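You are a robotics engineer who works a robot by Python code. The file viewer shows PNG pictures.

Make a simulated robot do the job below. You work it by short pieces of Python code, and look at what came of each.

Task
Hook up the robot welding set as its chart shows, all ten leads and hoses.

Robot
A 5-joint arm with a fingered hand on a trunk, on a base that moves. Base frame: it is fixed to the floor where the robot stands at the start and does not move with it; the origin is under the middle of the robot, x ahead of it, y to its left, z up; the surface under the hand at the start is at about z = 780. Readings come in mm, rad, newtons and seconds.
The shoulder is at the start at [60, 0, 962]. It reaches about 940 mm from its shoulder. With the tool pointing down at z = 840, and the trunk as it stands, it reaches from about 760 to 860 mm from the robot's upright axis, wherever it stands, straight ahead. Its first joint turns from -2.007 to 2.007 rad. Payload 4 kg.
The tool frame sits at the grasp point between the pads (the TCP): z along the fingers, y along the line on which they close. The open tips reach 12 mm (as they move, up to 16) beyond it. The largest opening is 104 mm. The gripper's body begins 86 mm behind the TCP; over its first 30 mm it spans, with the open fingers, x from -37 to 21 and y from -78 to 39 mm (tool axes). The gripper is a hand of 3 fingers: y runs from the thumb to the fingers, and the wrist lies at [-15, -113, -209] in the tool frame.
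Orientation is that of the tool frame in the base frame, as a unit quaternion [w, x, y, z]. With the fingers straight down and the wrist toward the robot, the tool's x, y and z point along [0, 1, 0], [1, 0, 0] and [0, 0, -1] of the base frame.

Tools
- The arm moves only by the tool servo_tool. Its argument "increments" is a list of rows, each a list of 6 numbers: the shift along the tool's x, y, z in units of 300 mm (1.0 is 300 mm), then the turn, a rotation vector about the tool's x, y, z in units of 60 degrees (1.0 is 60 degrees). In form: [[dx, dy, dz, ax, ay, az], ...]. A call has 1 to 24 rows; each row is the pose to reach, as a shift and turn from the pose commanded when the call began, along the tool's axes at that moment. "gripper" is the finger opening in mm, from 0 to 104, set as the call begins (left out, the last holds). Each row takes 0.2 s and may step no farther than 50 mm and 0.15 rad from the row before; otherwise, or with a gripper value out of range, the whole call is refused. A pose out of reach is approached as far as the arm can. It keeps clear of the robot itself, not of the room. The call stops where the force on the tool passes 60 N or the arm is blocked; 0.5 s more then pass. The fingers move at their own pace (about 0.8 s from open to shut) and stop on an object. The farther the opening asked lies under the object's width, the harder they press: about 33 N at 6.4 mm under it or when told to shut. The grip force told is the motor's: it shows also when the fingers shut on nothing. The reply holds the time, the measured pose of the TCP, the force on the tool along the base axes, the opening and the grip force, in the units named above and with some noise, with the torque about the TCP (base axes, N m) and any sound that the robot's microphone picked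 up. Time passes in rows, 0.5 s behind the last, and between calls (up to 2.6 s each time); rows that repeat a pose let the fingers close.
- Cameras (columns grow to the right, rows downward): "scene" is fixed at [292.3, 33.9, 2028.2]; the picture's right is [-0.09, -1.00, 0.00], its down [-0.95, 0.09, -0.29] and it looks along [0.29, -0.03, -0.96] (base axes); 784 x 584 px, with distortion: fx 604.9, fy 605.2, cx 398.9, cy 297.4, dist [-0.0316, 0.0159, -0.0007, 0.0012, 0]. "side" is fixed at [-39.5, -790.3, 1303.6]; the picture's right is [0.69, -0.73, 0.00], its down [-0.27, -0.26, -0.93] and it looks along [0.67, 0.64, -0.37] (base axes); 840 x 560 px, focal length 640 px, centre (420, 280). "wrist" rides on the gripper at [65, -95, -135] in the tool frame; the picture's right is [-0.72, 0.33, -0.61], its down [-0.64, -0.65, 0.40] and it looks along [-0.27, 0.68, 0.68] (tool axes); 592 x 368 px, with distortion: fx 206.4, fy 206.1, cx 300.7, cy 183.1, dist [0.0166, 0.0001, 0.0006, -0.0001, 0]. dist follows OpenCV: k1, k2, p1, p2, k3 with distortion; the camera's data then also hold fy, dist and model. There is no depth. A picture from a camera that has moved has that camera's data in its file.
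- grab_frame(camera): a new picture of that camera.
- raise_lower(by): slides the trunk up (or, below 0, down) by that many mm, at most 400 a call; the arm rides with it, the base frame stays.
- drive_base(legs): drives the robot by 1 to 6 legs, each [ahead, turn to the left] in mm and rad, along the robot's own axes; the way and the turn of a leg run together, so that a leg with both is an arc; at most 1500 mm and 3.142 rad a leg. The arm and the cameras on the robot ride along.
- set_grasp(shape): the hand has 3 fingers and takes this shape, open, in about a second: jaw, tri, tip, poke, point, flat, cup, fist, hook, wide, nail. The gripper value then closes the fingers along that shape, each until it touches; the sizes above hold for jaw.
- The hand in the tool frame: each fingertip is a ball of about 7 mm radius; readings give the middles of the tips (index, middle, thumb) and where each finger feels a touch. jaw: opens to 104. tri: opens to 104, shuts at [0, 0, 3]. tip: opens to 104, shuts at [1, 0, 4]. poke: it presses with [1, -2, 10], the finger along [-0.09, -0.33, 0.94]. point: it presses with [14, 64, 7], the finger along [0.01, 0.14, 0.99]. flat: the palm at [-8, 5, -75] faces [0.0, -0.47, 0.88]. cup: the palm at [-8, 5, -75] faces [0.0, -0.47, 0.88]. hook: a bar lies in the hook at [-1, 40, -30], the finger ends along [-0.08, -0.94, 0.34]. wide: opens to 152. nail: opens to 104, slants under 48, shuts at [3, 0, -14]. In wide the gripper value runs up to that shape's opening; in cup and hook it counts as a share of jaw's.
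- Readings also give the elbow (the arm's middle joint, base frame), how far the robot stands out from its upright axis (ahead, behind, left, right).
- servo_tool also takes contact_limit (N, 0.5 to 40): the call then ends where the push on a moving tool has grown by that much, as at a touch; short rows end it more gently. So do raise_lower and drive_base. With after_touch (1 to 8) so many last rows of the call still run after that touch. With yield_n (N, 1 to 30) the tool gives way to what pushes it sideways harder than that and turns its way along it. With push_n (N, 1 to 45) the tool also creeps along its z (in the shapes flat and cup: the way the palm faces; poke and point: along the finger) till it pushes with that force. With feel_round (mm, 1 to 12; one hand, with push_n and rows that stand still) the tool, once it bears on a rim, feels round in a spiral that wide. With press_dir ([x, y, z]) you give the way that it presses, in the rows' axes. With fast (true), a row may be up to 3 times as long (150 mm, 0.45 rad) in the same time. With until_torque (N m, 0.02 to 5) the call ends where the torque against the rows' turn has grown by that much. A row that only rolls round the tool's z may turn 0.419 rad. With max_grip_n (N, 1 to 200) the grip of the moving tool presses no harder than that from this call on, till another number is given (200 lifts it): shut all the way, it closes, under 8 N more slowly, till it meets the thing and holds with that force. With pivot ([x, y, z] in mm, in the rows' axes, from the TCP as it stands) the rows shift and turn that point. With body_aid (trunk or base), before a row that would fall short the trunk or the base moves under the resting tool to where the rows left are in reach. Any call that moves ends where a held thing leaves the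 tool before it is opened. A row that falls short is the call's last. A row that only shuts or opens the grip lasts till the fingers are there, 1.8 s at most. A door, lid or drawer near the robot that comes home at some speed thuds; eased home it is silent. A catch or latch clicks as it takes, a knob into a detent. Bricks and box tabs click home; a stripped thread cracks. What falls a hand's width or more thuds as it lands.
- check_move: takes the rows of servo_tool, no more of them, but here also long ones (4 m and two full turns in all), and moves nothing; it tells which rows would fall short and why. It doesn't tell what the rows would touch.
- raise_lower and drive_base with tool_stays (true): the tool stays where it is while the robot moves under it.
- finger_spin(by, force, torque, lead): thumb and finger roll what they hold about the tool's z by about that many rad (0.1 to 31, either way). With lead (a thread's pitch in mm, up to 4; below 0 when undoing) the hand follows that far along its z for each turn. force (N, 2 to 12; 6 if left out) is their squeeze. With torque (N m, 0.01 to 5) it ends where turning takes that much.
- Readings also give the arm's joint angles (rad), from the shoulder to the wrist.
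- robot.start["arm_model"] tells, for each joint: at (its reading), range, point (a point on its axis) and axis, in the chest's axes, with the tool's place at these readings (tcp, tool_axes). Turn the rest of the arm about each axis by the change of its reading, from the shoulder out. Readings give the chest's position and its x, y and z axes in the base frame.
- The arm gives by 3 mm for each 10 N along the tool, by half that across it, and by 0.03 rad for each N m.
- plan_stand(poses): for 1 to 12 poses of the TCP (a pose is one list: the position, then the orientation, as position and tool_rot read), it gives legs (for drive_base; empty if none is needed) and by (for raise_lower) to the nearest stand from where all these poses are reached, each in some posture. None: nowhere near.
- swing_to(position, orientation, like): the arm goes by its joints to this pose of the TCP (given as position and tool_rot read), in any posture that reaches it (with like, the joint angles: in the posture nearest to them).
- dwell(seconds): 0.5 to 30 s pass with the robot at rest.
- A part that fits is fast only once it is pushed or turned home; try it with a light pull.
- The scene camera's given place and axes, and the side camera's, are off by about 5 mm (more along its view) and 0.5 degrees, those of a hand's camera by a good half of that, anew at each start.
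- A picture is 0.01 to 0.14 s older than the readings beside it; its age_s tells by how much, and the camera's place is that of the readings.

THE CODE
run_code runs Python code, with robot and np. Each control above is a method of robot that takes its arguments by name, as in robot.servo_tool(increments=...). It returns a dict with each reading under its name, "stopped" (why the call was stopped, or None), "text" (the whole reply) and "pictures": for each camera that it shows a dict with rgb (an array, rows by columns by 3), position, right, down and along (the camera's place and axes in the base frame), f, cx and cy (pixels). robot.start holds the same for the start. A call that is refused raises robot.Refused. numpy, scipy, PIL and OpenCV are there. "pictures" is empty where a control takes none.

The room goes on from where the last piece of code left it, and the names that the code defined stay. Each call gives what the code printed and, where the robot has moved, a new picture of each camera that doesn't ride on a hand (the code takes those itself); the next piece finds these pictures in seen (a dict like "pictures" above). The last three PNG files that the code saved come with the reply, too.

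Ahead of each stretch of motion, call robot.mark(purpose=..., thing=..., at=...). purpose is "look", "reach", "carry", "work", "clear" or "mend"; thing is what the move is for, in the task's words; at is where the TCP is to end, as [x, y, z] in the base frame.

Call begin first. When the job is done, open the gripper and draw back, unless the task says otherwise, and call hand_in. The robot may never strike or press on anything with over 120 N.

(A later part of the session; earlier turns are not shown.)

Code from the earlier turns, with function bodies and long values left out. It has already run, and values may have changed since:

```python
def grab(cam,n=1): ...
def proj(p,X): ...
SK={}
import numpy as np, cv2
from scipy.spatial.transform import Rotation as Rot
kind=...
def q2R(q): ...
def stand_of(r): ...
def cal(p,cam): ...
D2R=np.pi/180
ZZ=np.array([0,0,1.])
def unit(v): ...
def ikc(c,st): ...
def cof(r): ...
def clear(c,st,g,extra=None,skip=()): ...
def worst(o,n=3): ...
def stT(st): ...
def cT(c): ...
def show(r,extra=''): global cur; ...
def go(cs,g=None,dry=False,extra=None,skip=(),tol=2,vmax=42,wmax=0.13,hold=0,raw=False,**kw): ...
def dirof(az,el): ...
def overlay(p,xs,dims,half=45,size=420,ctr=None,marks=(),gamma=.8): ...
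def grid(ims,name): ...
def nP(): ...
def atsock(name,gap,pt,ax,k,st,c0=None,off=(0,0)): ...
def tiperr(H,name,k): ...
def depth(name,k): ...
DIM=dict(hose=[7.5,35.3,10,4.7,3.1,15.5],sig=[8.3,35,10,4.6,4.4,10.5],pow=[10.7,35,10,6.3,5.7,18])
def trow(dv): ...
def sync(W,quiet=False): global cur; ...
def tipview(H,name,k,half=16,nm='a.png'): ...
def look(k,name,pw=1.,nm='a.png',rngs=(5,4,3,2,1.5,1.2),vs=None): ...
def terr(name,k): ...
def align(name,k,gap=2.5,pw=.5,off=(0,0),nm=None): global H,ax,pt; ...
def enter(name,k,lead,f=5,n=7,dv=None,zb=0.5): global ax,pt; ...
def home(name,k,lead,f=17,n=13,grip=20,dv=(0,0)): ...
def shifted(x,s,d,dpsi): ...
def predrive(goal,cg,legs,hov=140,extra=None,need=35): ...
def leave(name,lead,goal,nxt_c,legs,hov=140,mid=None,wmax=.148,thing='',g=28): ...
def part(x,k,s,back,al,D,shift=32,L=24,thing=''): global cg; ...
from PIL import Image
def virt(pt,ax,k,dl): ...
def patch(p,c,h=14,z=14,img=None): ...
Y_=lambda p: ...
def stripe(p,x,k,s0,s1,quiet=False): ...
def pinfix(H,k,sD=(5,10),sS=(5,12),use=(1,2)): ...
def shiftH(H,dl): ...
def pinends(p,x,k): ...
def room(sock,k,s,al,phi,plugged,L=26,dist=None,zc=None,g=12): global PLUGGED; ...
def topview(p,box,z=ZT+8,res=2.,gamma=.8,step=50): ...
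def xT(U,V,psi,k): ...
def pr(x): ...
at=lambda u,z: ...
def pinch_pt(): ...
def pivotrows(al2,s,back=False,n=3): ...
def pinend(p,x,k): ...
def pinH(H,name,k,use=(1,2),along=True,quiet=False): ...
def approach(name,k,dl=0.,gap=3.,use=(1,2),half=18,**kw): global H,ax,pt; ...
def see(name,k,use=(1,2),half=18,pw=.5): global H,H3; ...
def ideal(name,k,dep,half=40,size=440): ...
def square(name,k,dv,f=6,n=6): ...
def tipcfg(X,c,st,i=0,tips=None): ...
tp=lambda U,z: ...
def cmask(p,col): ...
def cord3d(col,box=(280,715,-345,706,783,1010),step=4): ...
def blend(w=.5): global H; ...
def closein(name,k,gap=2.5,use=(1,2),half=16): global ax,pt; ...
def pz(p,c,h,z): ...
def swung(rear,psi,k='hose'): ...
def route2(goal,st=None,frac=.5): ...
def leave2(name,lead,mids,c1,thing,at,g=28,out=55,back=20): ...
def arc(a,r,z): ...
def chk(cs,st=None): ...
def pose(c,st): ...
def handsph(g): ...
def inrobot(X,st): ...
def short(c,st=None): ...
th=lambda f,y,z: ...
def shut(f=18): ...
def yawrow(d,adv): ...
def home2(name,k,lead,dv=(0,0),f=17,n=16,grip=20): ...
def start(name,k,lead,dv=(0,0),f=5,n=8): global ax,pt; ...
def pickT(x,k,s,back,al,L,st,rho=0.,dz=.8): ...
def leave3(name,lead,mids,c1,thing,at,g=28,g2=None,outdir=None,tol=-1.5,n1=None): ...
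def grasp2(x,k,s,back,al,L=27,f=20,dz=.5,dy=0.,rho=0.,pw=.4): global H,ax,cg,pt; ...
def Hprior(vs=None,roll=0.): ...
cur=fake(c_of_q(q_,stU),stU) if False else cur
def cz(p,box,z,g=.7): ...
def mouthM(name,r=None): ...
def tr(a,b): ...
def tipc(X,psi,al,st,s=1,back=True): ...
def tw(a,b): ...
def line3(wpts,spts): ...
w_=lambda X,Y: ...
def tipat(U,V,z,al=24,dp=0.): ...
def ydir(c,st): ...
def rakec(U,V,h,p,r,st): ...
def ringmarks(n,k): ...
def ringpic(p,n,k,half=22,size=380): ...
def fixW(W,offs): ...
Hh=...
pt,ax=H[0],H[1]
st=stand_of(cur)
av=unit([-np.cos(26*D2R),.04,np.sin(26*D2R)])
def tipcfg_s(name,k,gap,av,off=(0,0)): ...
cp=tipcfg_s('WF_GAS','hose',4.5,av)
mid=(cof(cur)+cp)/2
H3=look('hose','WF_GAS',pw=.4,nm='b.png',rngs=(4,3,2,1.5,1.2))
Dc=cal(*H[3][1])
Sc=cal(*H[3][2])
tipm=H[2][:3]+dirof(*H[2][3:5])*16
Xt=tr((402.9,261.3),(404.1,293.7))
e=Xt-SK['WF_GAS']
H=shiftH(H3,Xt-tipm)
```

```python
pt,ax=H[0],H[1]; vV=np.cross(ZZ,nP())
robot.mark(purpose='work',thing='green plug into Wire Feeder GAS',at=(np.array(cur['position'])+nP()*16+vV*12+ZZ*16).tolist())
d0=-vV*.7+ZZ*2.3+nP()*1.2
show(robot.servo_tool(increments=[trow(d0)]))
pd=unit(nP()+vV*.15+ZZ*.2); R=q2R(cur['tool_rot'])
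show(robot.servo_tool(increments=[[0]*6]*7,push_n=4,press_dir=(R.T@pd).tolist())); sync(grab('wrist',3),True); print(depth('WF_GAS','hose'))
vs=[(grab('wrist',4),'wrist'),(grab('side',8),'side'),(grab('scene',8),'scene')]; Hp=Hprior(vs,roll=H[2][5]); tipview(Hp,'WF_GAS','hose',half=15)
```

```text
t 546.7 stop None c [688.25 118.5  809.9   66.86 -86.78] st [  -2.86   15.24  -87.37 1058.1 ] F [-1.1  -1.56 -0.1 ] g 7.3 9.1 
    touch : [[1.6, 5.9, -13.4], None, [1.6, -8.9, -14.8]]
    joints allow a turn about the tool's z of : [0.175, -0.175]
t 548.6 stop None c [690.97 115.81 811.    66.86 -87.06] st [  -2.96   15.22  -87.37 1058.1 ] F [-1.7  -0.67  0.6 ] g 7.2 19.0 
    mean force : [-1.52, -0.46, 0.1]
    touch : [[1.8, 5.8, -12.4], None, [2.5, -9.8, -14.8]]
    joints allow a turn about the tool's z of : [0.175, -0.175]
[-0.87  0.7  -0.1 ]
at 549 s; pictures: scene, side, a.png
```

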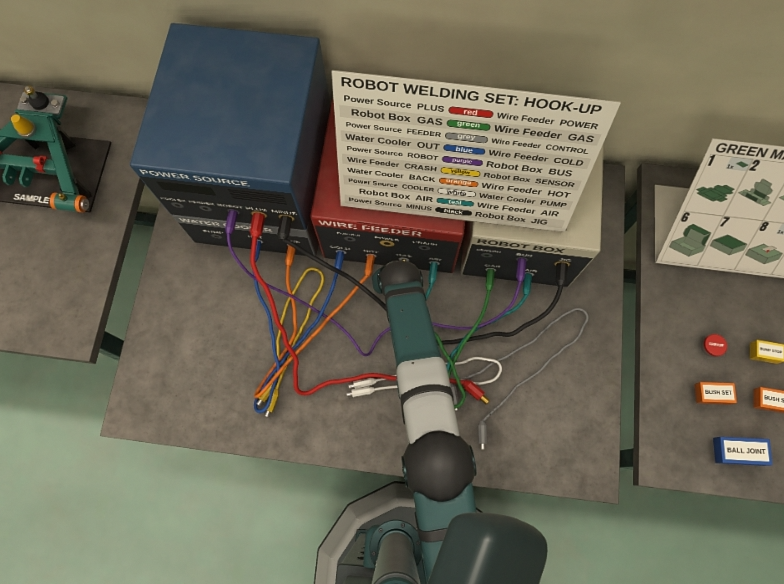

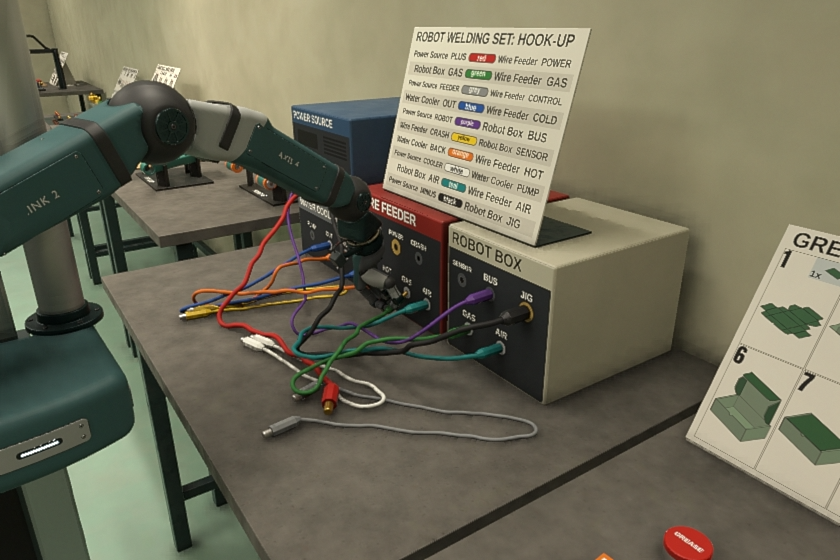

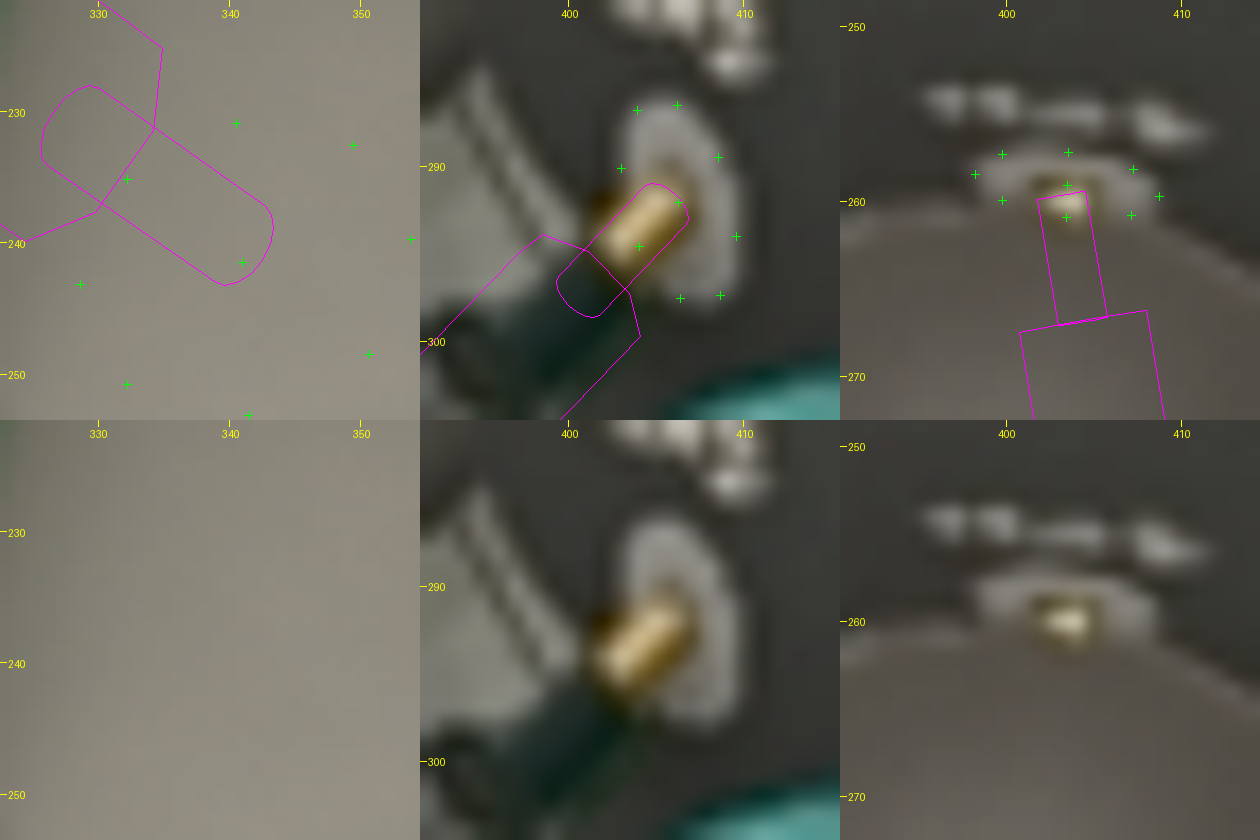

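```python
R=q2R(cur['tool_rot']); pd=unit(nP()+vV*.25+ZZ*.33)
show(robot.servo_tool(increments=[[0]*6]*7,push_n=6.5,press_dir=(R.T@pd).tolist())); sync(grab('wrist',3),True); print(depth('WF_GAS','hose'))
vs=[(grab('wrist',4),'wrist'),(grab('side',8),'side'),(grab('scene',8),'scene')]; Hp=Hprior(vs,roll=H[2][5])
grid([[overlay(cal(p,c),[Hp[2]],[DIM['hose']],half=32,size=420,ctr=SK['WF_GAS']-nP()*18,gamma=.65) for p,c in vs],[overlay(cal(p,c),[],[],half=15,size=420,ctr=SK['WF_GAS']-nP()*5,gamma=.65) for p,c in vs]],'a.png')
```

```text
t 550.2 stop None c [691.02 117.97 811.3   66.9  -87.  ] st [  -3.25   15.16  -87.37 1058.1 ] F [-6.86 -1.88 -1.1 ] g 7.2 20.0 
    mean force : [-5.57, -0.4, -0.11]
    touch : [[2.9, 6.0, -13.7], None, [3.1, -9.1, -15.0]]
    joints allow a turn about the tool's z of : [0.175, -0.175]
[0.54 2.23 2.02]
at 550 s; pictures: scene, side, a.png
```

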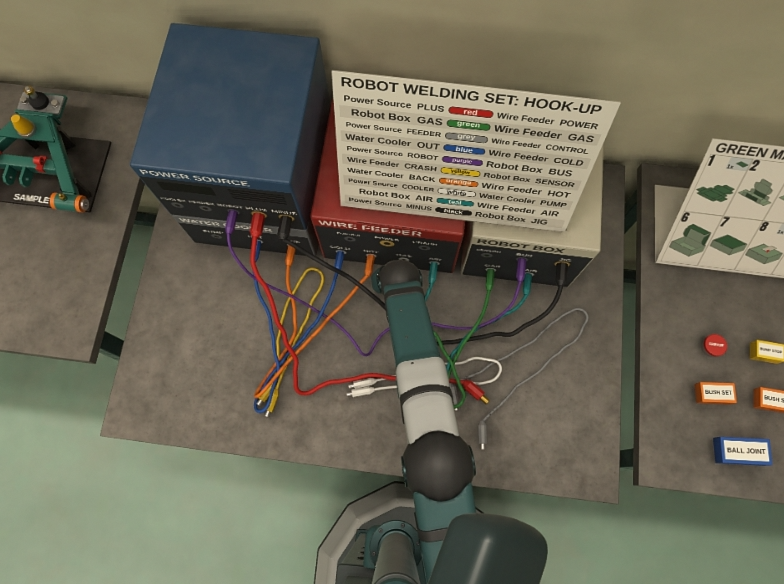

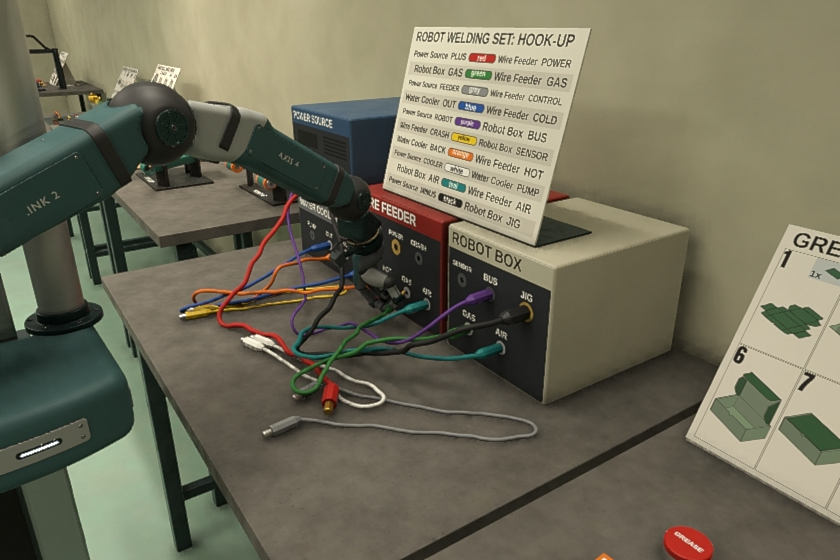

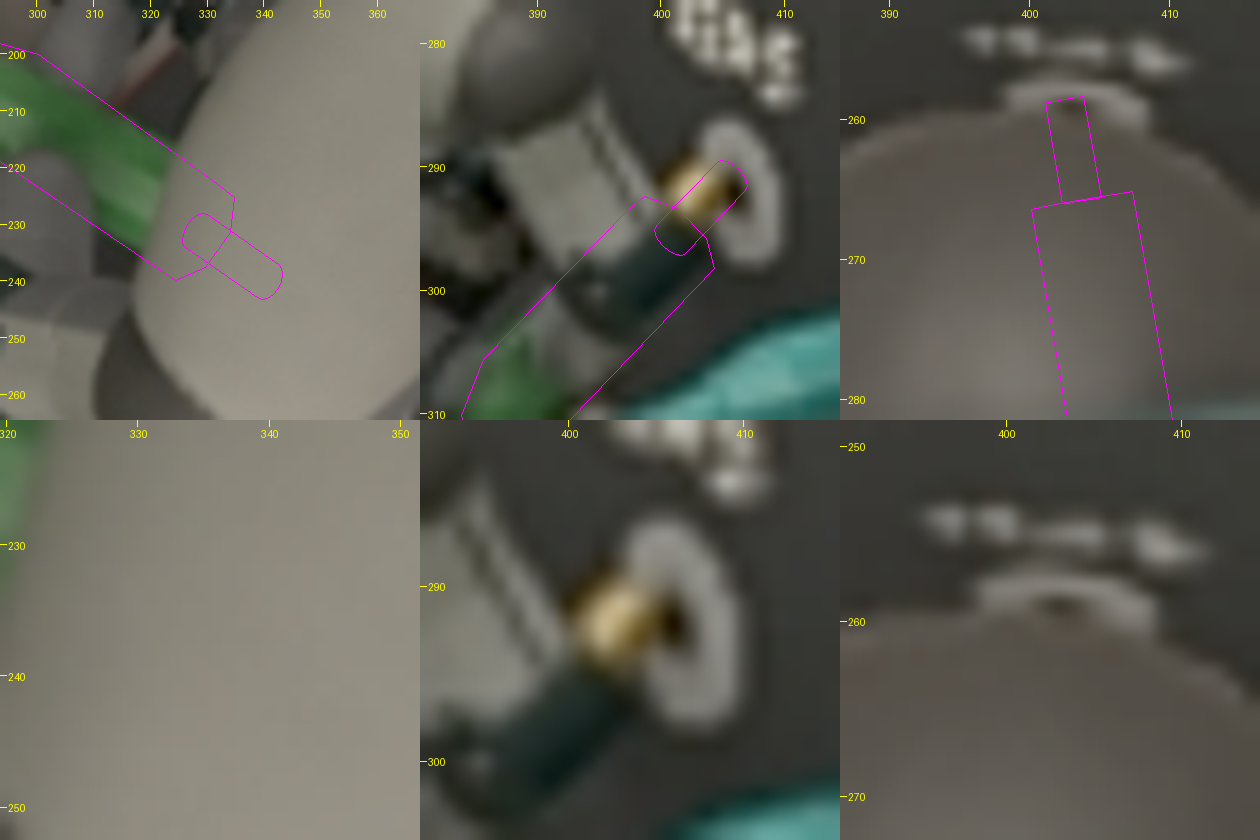

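```python
robot.mark(purpose='mend',thing='green plug: line it up with Wire Feeder GAS',at=(np.array(cur['position'])-nP()*8).tolist())
show(robot.servo_tool(increments=[trow(-nP()*5),trow(-nP()*9)]))
a_=unit([-np.cos(5*D2R),.09,-np.sin(5*D2R)]); pt=np.array([2.5,-1.7,-14.8])+28.8*a_; ax=a_
H3=H=look('hose','WF_GAS',pw=.4,nm='a.png',rngs=(4,3,2,1.5,1.2)); sync(H3[3][0][0],True); pt,ax=H[0],H[1]; print(np.degrees(np.arcsin(ax[2])))
st=stand_of(cur)
for alv in (-2,3,8,13):
    av=unit([-np.cos(alv*D2R),ax[1],np.sin(alv*D2R)]); c=tipcfg_s('WF_GAS','hose',-5,av); print(alv,cT(c),round(ikc(c,st)[2]),worst(clear(c,st,9,skip=('WF_GAS',))[0],4))
```

```text
t 551.1 stop None c [685.07 117.11 812.1   66.78 -86.99] st [  -2.76   15.26  -87.37 1058.1 ] F [-0.08  0.39  0.4 ] g 7.1 8.8 
    touch : [[1.0, 5.1, -12.9], None, [1.3, -8.6, -14.1]]
    joints allow a turn about the tool's z of : [0.175, -0.175]
  no rings
  fit face [701.55 131.34 831.79] az 18.1 el 20.0 roll -47 n [39, 22, 0] med 0.45 sd [0.26 0.32 0.4 ] [0.51 0.86] 
  in hand [-26.79   0.67 -14.45] [-0.995, 0.099, -0.009] offset y,out [ 0.08 -0.68] L 29.4
  tip-socket [-6.35  1.34  1.31] ang [18.31 20.02]
-0.5396776085207476
-2 [683.96 128.63 824.22  88.1  -67.63] 725 [('WF', -13.9), ('WF_HOT', 2.5), ('chart', 15.2), ('WF_AIR', 30.5)]
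3 [685.25 126.69 821.09  83.94 -70.61] 707 [('WF', -2.3), ('WF_HOT', 3.3), ('WF_AIR', 26.4), ('chart', 28.2)]
8 [686.86 124.9  818.02  79.78 -73.52] 689 [('WF_HOT', 4.4), ('WF', 7.3), ('WF_AIR', 22.5), ('table', 29.2)]
13 [688.77 123.22 815.05  75.62 -76.38] 672 [('WF_HOT', 6.1), ('WF', 13.1), ('WF_AIR', 19.0), ('table', 26.4)]
at 551 s; pictures: scene, side, a.png
```

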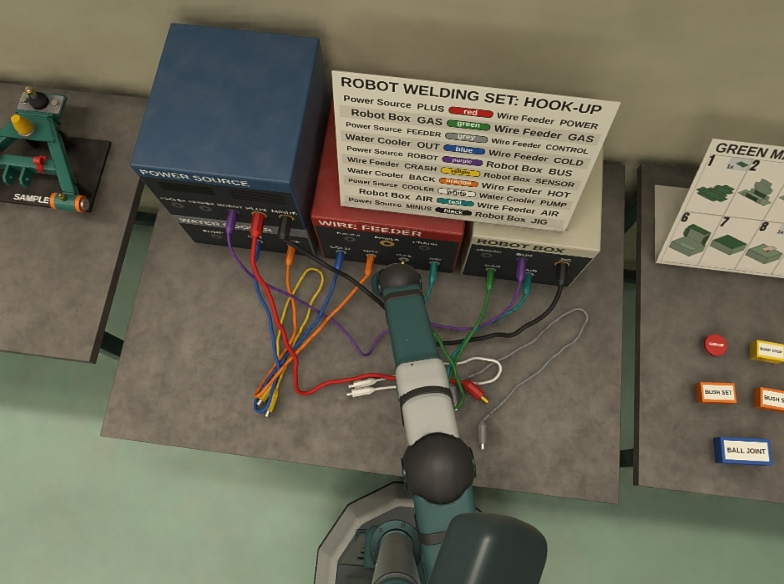

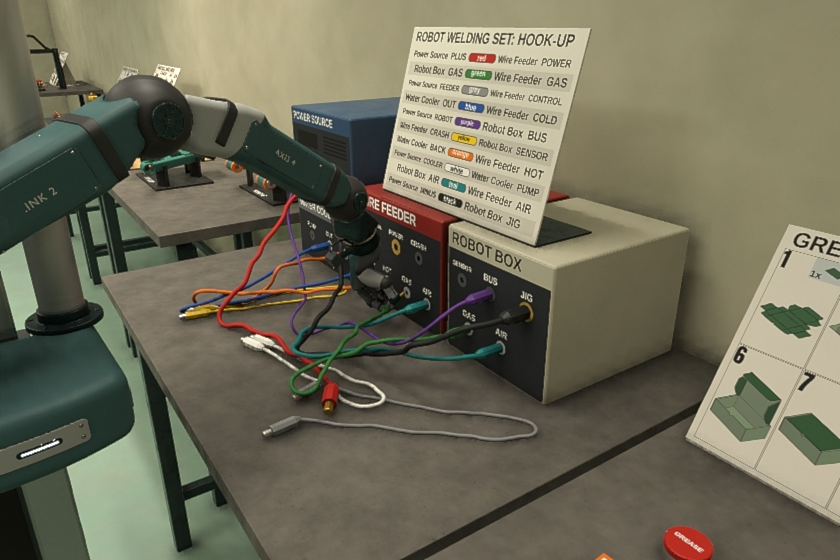

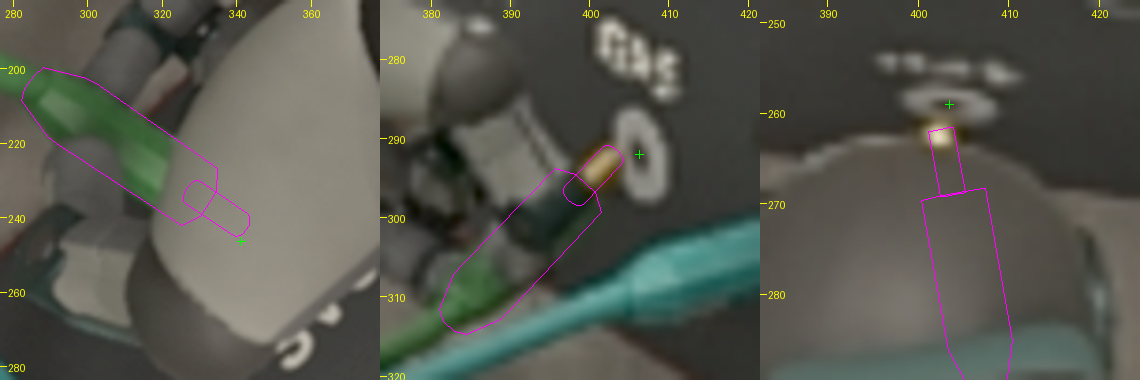

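```python
av=unit([-np.cos(9*D2R),ax[1]*.8,np.sin(9*D2R)]); cp=tipcfg_s('WF_GAS','hose',4.5,av); print(cT(cp))
mid=(cof(cur)+cp)/2; mid[:3]-=nP()*2.5
go([mid,cp],vmax=9,wmax=.07,tol=-2)
H3=look('hose','WF_GAS',pw=.4,nm='b.png',rngs=(4,3,2,1.5,1.2)); sync(H3[3][0][0],True); H=pinH(H3,'WF_GAS','hose',use=(1,),along=False); tipview(H,'WF_GAS','hose',half=16); print(np.degrees(np.arcsin(H[1][2])))
```

```text
[677.69 123.83 817.91  79.64 -74.86]
rows 7 clear [('WF_HOT', 6.0), ('WF_AIR', 12.8), ('WF', 18.4), ('table', 21.8)] margin 0.13
t 553.0 stop None c [678.09 122.97 818.9   80.03 -74.85] st [  -2.76   15.26  -87.37 1058.1 ] F [ 0.24 -0.15  0.4 ] g 7.0 8.9 
    touch : [[3.9, 6.0, -13.6], None, [1.5, -8.8, -14.3]]
    joints allow a turn about the tool's z of : [0.0, 0.0]
   err [ 0.4  -0.86  0.99  0.39  0.01]
  no rings
  fit face [699.46 135.7  833.65] az 11.0 el 5.8 roll -42 n [45, 35, 0] med 0.43 sd [0.26 0.3  0.28] [0.48 0.53] 
  in hand [-25.6    2.33 -16.12] [-0.983, 0.18, -0.048] offset y,out [-1.19 -0.8 ] L 28.5
  tip-socket [-7.12  4.06 -0.67] ang [11.2   5.84]
  stripe [ 1.22  0.12 -0.46 -0.48 -0.41] th -56
  pin shift [-0.  0.  0.]
  pin total shift [ 0.16 -0.46 -0.69]
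  tip-socket [-6.96  3.61 -1.37] ang [11.2   5.84]
-2.731200475647421
at 554 s; pictures: scene, side, b.png, a.png
```

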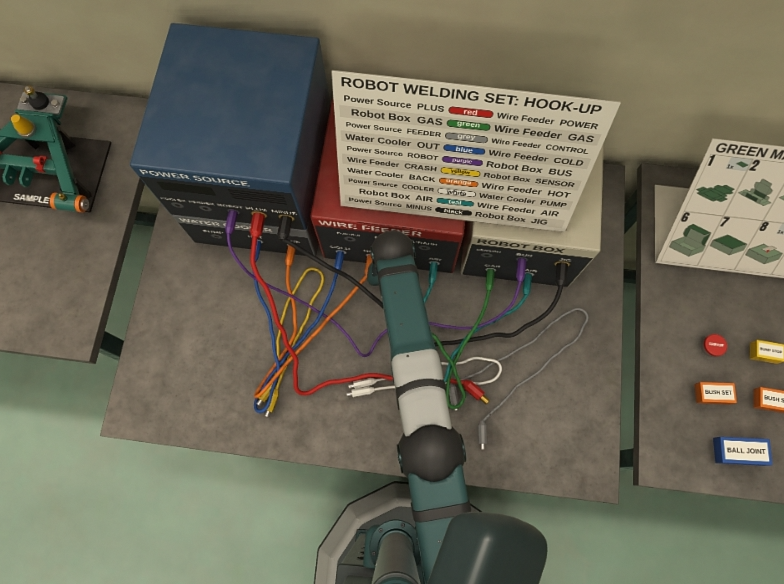

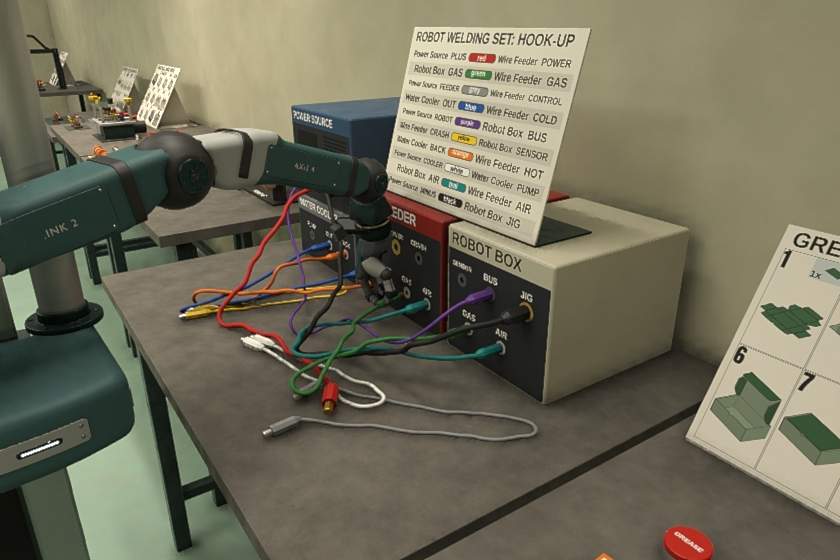

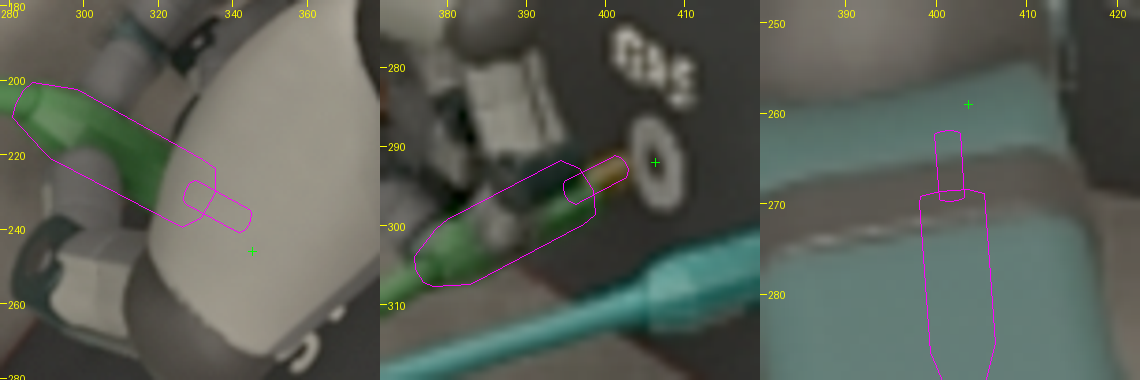

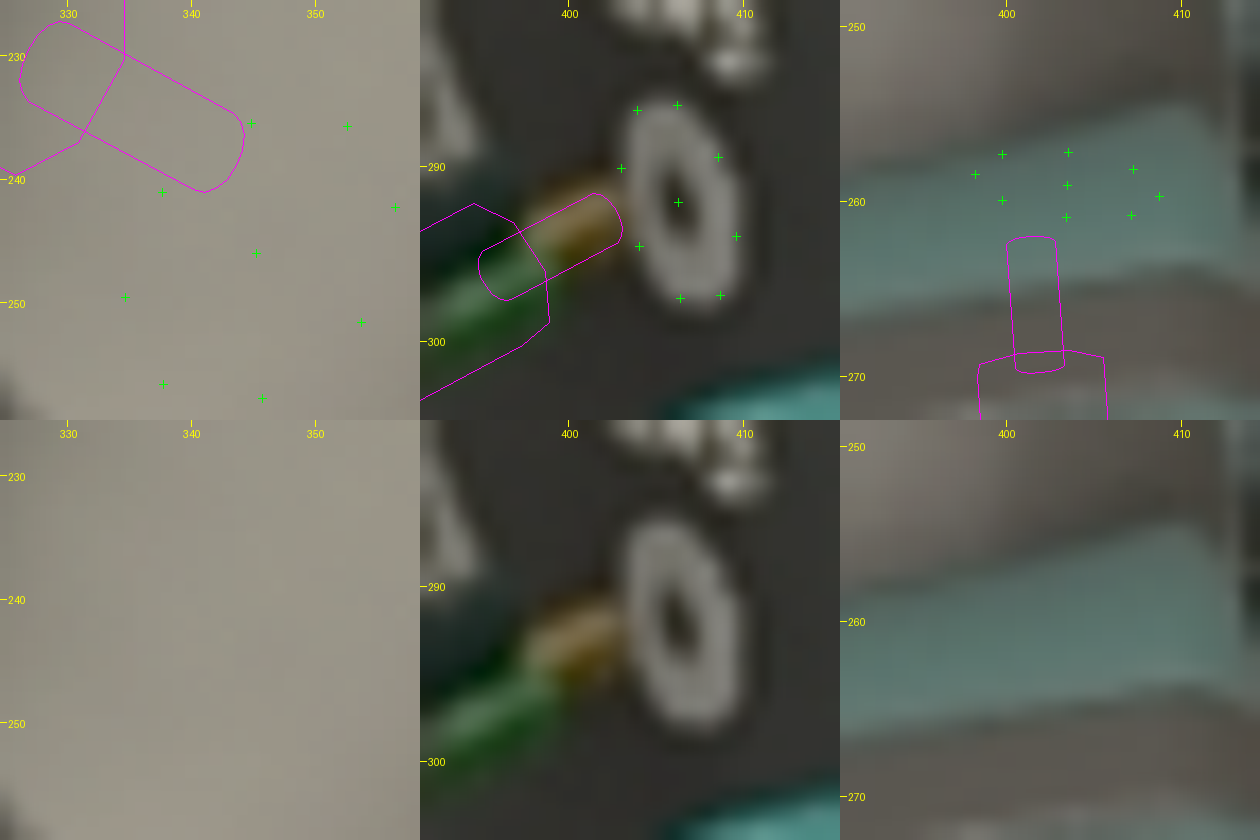

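```python
W=grab('wrist',10); Wc=cal(W,'wrist')
def vis(Wc):
    o=[]
    for n in SK:
        X=SK[n]; dp=(X-np.array(Wc['position']))@np.array(Wc['along'])
        if dp>40 and np.linalg.norm(X-np.array(Wc['position']))<380:
            u=proj(Wc,X[None])[0]
            if 8<u[0]<584 and 8<u[1]<360: o.append(n)
    return o
KD=lambda n: kind(n) if callable(kind) else kind[n]
ns=vis(Wc); print(ns)
ims=[ringpic(Wc,n,KD(n),size=300) for n in ns]; grid([ims[:4],ims[4:8]] if len(ims)>4 else [ims],'a.png'); cz(Wc,(0,0,592,368),2,.6).save('b.png')
print({n:round(300/(2*22*Wc['f']/((SK[n]-np.array(Wc['position']))@np.array(Wc['along']))),1) for n in ns})
```

```text
['WC_BACK', 'WF_CONTROL', 'WF_POWER', 'WF_COLD', 'WF_HOT', 'WF_GAS', 'WF_AIR']
{'WC_BACK': np.float64(7.4), 'WF_CONTROL': np.float64(4.3), 'WF_POWER': np.float64(3.9), 'WF_COLD': np.float64(6.9), 'WF_HOT': np.float64(6.4), 'WF_GAS': np.float64(6.0), 'WF_AIR': np.float64(5.6)}
at 554 s; pictures: a.png, b.png
```

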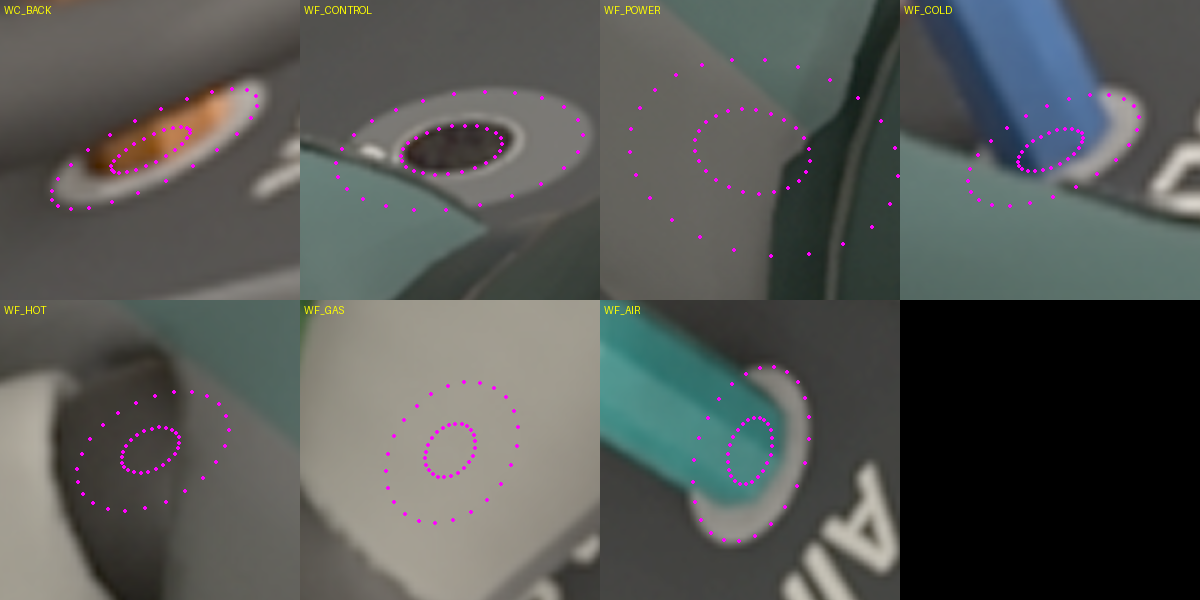

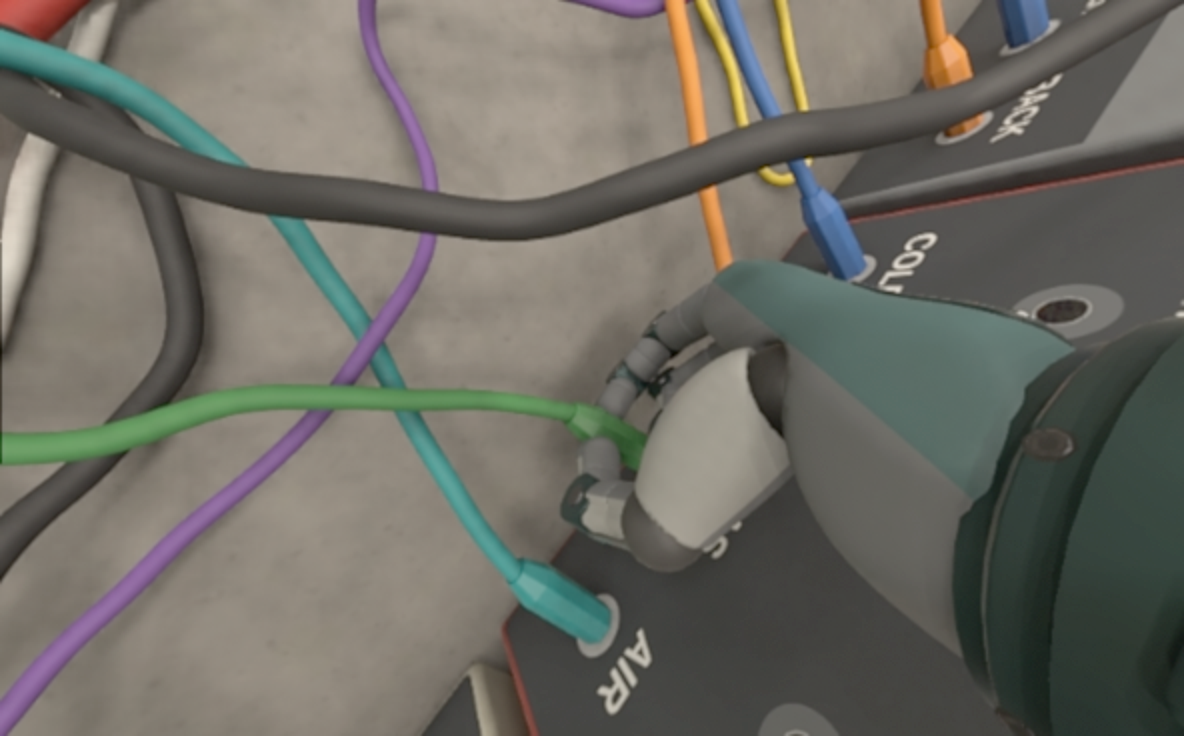

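```python
import inspect
W=grab('wrist',6)
W2,dW=fixW(W,{'WC_BACK':(.6,-.6),'WF_CONTROL':(1.8,-.7),'WF_COLD':(.5,-.6),'WF_AIR':(.2,0)})
Sd=grab('side',8); Sn=grab('scene',8)
H3=H=look('hose','WF_GAS',pw=.5,vs=[(W2,'wrist'),(Sd,'side'),(Sn,'scene')],rngs=(3,2,1.5,1.2,1.2))
print(cur['position'],cur['opening'] if 'opening' in cur else None,[k for k in cur])
```

```text
shift [ 0.4  -0.26 -0.66] [ 0.6 -0.4 -0.7 -0.1  0.4  0.2  0.1  0.3  0.2 -0.2 -0.3]
  fit face [699.62 134.68 833.94] az 9.9 el 6.0 roll -37 n [43, 30, 0] med 0.33 sd [0.24 0.38 0.34] [0.58 0.63] 
  in hand [-25.42   1.04 -16.42] [-0.986, 0.163, -0.038] offset y,out [-2.01 -1.3 ] L 28.2
  tip-socket [-6.9   2.75 -0.34] ang [10.12  5.97]
[687.3982739369947, -20.21507554590022, 817.5861570843421] None ['stopped', 'text', 't', 'position', 'tool_rot', 'ft_force', 'wrist_torque', 'gripper_width', 'finger_force', 'shape', 'fingertips', 'touch', 'joint angles', 'elbow', "joints allow a turn about the tool's z of", 'trunk travel left (down, up)', 'robot x, y, heading', 'stands out', 'chest position', 'chest axes', 'pictures']
at 554 s; pictures: a.png
```

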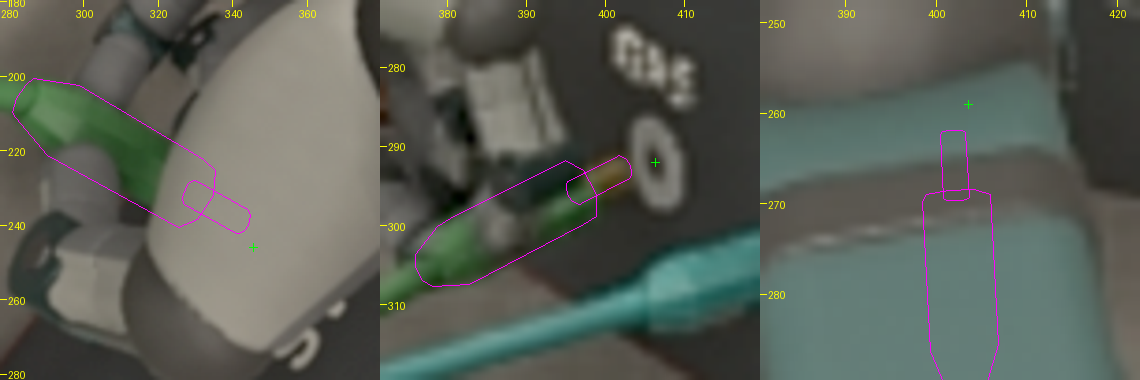

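```python
Image.fromarray(np.asarray(Sd['rgb'])).resize((1260,840),Image.BICUBIC).save('b.png')
Image.fromarray(np.asarray(Sn['rgb'])).resize((1176,876),Image.BICUBIC).save('c.png')
Image.fromarray(np.asarray(W['rgb'])).resize((1184,736),Image.BICUBIC).save('a.png')
print(cur['text'])
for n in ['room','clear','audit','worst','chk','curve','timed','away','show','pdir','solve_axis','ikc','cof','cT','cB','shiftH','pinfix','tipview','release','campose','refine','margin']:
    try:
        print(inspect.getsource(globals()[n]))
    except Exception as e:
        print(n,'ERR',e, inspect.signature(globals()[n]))
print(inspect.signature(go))
```

```text
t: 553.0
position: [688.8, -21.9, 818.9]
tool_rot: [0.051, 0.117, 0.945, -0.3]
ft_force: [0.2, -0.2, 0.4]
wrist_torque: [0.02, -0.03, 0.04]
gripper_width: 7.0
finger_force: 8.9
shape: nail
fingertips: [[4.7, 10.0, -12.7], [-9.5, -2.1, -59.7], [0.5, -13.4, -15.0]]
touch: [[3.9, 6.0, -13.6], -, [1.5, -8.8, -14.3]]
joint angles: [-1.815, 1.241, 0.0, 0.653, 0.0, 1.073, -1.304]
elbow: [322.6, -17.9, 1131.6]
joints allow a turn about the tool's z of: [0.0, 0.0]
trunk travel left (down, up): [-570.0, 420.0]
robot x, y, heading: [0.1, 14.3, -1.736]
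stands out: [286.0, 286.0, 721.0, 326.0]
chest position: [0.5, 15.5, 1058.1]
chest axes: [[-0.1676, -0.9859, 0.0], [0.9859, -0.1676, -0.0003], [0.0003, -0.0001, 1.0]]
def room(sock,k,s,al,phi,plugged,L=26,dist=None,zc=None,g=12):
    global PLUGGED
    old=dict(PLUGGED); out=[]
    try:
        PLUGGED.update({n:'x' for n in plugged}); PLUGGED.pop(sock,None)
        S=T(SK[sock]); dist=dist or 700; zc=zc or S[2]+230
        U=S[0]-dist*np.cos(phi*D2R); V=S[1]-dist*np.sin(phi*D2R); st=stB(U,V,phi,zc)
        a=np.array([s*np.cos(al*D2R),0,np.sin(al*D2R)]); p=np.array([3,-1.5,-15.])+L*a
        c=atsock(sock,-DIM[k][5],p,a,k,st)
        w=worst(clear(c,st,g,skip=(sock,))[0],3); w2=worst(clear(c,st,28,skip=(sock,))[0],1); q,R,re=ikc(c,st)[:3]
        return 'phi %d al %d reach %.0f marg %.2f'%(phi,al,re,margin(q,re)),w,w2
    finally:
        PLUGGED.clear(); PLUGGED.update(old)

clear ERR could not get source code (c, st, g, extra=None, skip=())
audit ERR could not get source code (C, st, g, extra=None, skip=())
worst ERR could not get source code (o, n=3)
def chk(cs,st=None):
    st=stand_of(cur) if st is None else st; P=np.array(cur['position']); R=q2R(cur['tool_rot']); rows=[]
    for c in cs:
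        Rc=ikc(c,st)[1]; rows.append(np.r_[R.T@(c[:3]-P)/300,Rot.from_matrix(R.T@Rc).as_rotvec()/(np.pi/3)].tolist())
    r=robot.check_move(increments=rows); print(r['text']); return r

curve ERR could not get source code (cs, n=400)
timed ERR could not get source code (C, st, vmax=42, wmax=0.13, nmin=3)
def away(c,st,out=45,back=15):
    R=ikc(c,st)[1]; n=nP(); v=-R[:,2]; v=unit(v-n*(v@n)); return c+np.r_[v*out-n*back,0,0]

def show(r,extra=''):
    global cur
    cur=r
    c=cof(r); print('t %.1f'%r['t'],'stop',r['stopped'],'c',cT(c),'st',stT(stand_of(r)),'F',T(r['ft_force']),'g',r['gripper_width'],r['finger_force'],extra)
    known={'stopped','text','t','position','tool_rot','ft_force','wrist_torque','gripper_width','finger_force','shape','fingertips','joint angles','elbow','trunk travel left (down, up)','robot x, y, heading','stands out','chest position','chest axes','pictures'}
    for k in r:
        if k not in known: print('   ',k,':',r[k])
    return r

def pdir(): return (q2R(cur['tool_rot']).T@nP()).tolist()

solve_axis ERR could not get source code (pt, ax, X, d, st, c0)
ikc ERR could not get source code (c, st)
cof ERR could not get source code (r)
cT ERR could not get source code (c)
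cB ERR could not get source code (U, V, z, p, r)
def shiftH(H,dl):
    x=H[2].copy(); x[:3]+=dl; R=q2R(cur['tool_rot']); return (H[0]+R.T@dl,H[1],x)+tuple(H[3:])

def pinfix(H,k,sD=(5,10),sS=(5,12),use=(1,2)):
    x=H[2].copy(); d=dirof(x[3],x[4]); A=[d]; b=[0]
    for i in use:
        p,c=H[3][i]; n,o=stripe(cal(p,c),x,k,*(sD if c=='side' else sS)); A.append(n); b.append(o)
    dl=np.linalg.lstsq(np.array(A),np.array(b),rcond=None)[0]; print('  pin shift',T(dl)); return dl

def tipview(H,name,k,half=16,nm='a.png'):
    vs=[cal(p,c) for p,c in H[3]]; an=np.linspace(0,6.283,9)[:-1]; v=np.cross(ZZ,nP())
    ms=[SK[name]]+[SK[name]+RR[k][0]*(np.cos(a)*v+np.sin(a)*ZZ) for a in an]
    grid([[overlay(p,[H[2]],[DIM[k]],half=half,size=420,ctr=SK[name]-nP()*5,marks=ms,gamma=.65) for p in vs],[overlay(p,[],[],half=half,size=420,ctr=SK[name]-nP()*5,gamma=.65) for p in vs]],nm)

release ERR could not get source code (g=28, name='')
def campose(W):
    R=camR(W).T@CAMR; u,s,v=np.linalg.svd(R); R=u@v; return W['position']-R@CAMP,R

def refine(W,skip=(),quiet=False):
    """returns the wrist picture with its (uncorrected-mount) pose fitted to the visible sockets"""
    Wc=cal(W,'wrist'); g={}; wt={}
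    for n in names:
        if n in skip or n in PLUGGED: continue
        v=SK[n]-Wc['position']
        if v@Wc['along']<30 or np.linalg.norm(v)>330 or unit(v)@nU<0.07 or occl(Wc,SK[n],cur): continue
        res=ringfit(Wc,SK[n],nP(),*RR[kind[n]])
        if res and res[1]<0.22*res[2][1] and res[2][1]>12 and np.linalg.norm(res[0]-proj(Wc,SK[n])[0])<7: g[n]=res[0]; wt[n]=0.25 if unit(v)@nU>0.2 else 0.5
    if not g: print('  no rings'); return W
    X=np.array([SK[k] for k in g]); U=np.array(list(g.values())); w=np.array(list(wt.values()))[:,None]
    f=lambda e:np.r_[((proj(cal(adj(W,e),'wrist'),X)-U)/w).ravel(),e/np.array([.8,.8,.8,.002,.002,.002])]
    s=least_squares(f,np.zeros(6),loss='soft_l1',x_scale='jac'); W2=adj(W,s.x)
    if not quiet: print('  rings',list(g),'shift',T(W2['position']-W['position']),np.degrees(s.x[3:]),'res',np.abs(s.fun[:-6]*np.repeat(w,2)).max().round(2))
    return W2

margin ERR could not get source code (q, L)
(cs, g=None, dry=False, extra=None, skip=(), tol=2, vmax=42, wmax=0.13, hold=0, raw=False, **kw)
at 554 s; pictures: b.png, c.png, a.png
```

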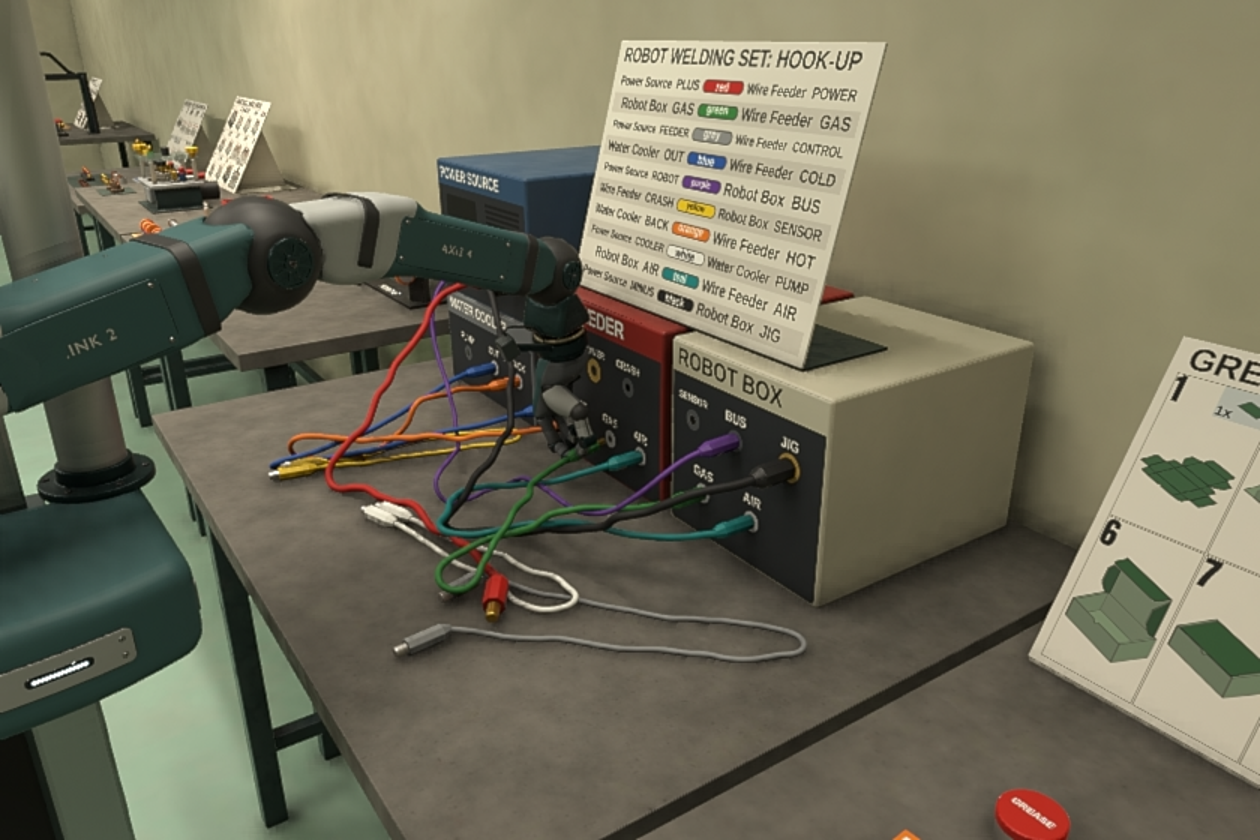

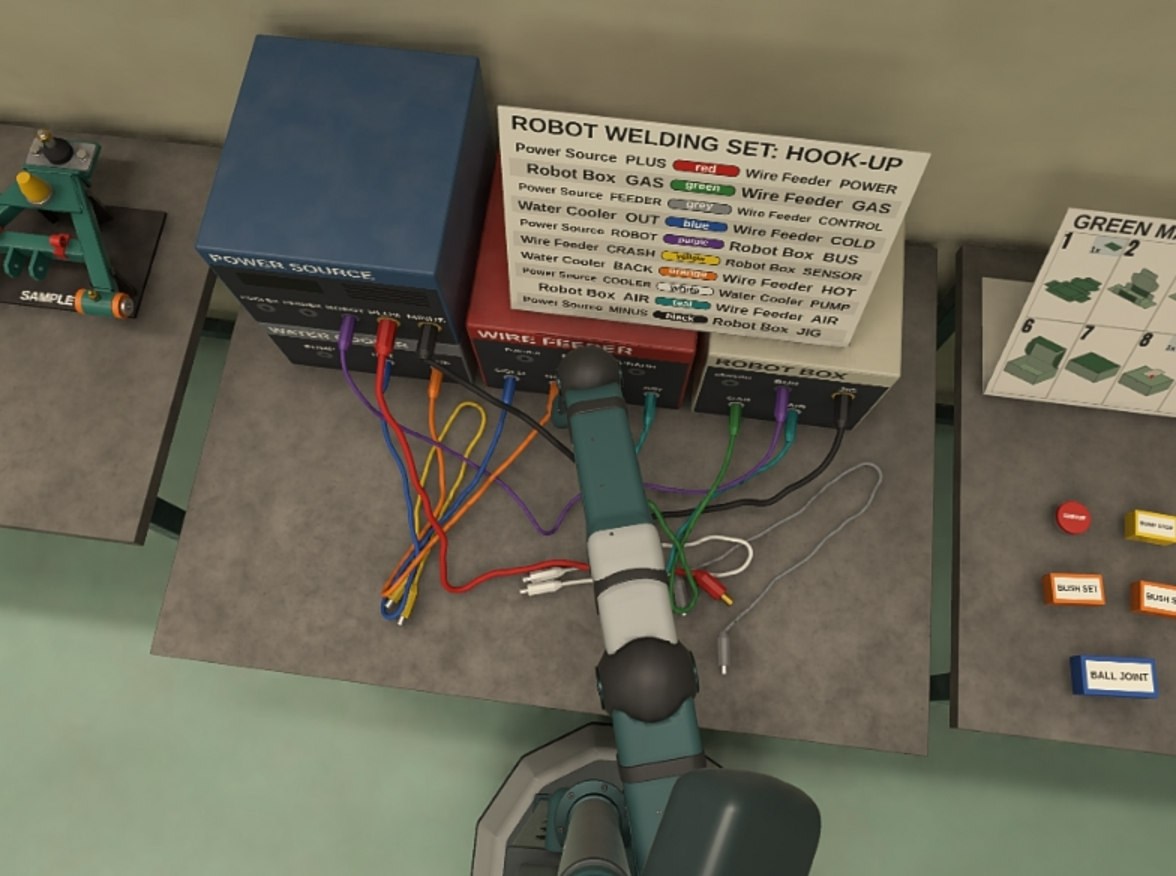

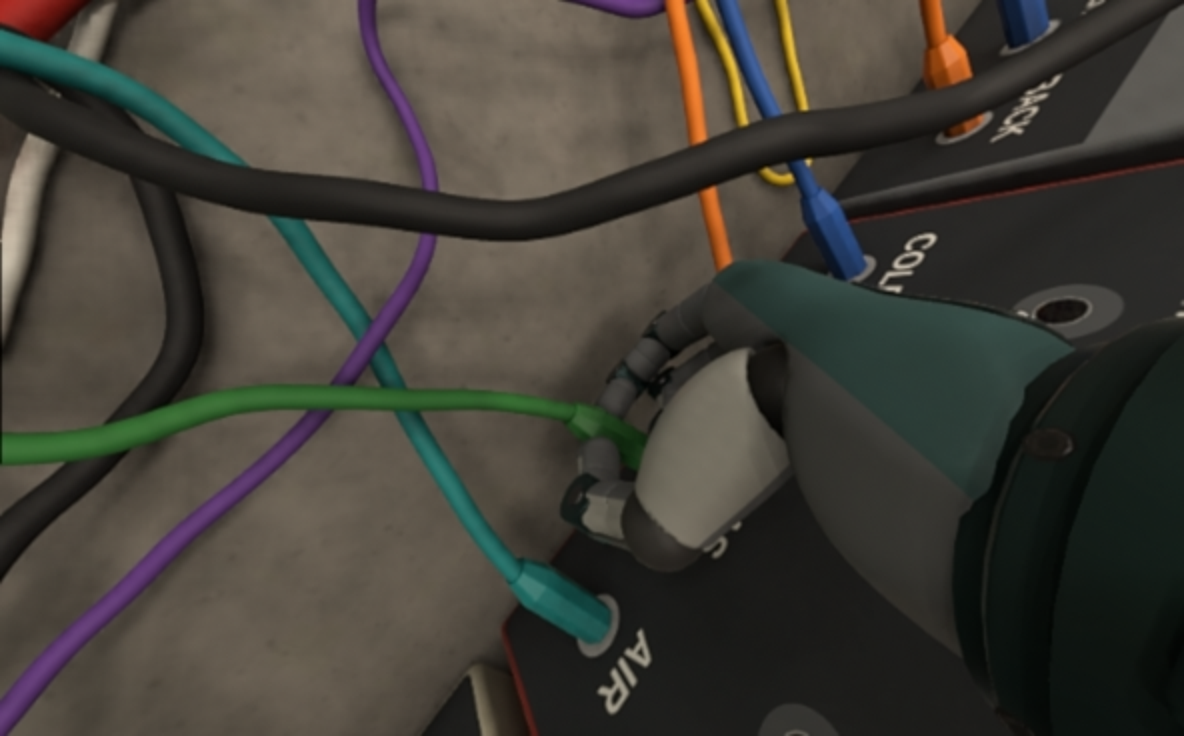

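```python
H=pinH(H3,'WF_GAS','hose',use=(1,),along=False)
tipview(H,'WF_GAS','hose',half=20)
print(terr('WF_GAS','hose'))
st=stand_of(cur); c0=cof(cur); print(cT(c0),stT(st)); 
print(worst(clear(c0,st,10,skip=('WF_GAS',))[0],5))
print('DIM',DIM)
```

```text
stripe [ 0.68 -0.23 -0.21 -0.08 -0.16] th -56
  pin shift [-0.  0.  0.]
  pin total shift [ 0.1  -0.3  -0.46]
  tip-socket [-6.8   2.45 -0.8 ] ang [10.12  5.97]
[-6.8   2.45 -0.8 ]
[676.36 124.33 817.59  80.11 -74.56] [  -2.76   15.26  -87.37 1058.1 ]
[('WF_HOT', 4.7), ('WF', 18.9), ('WF_AIR', 21.6), ('table', 28.3), ('tips', 34.9)]
DIM {'hose': [7.5, 36, 10, 4.5, 3, 16], 'sig': [8.0, 36, 10, 3.2, 4.4, 11.8], 'pow': [11.0, 36, 10.4, 6.5, 5.9, 18.3]}
at 554 s; pictures: a.png
```

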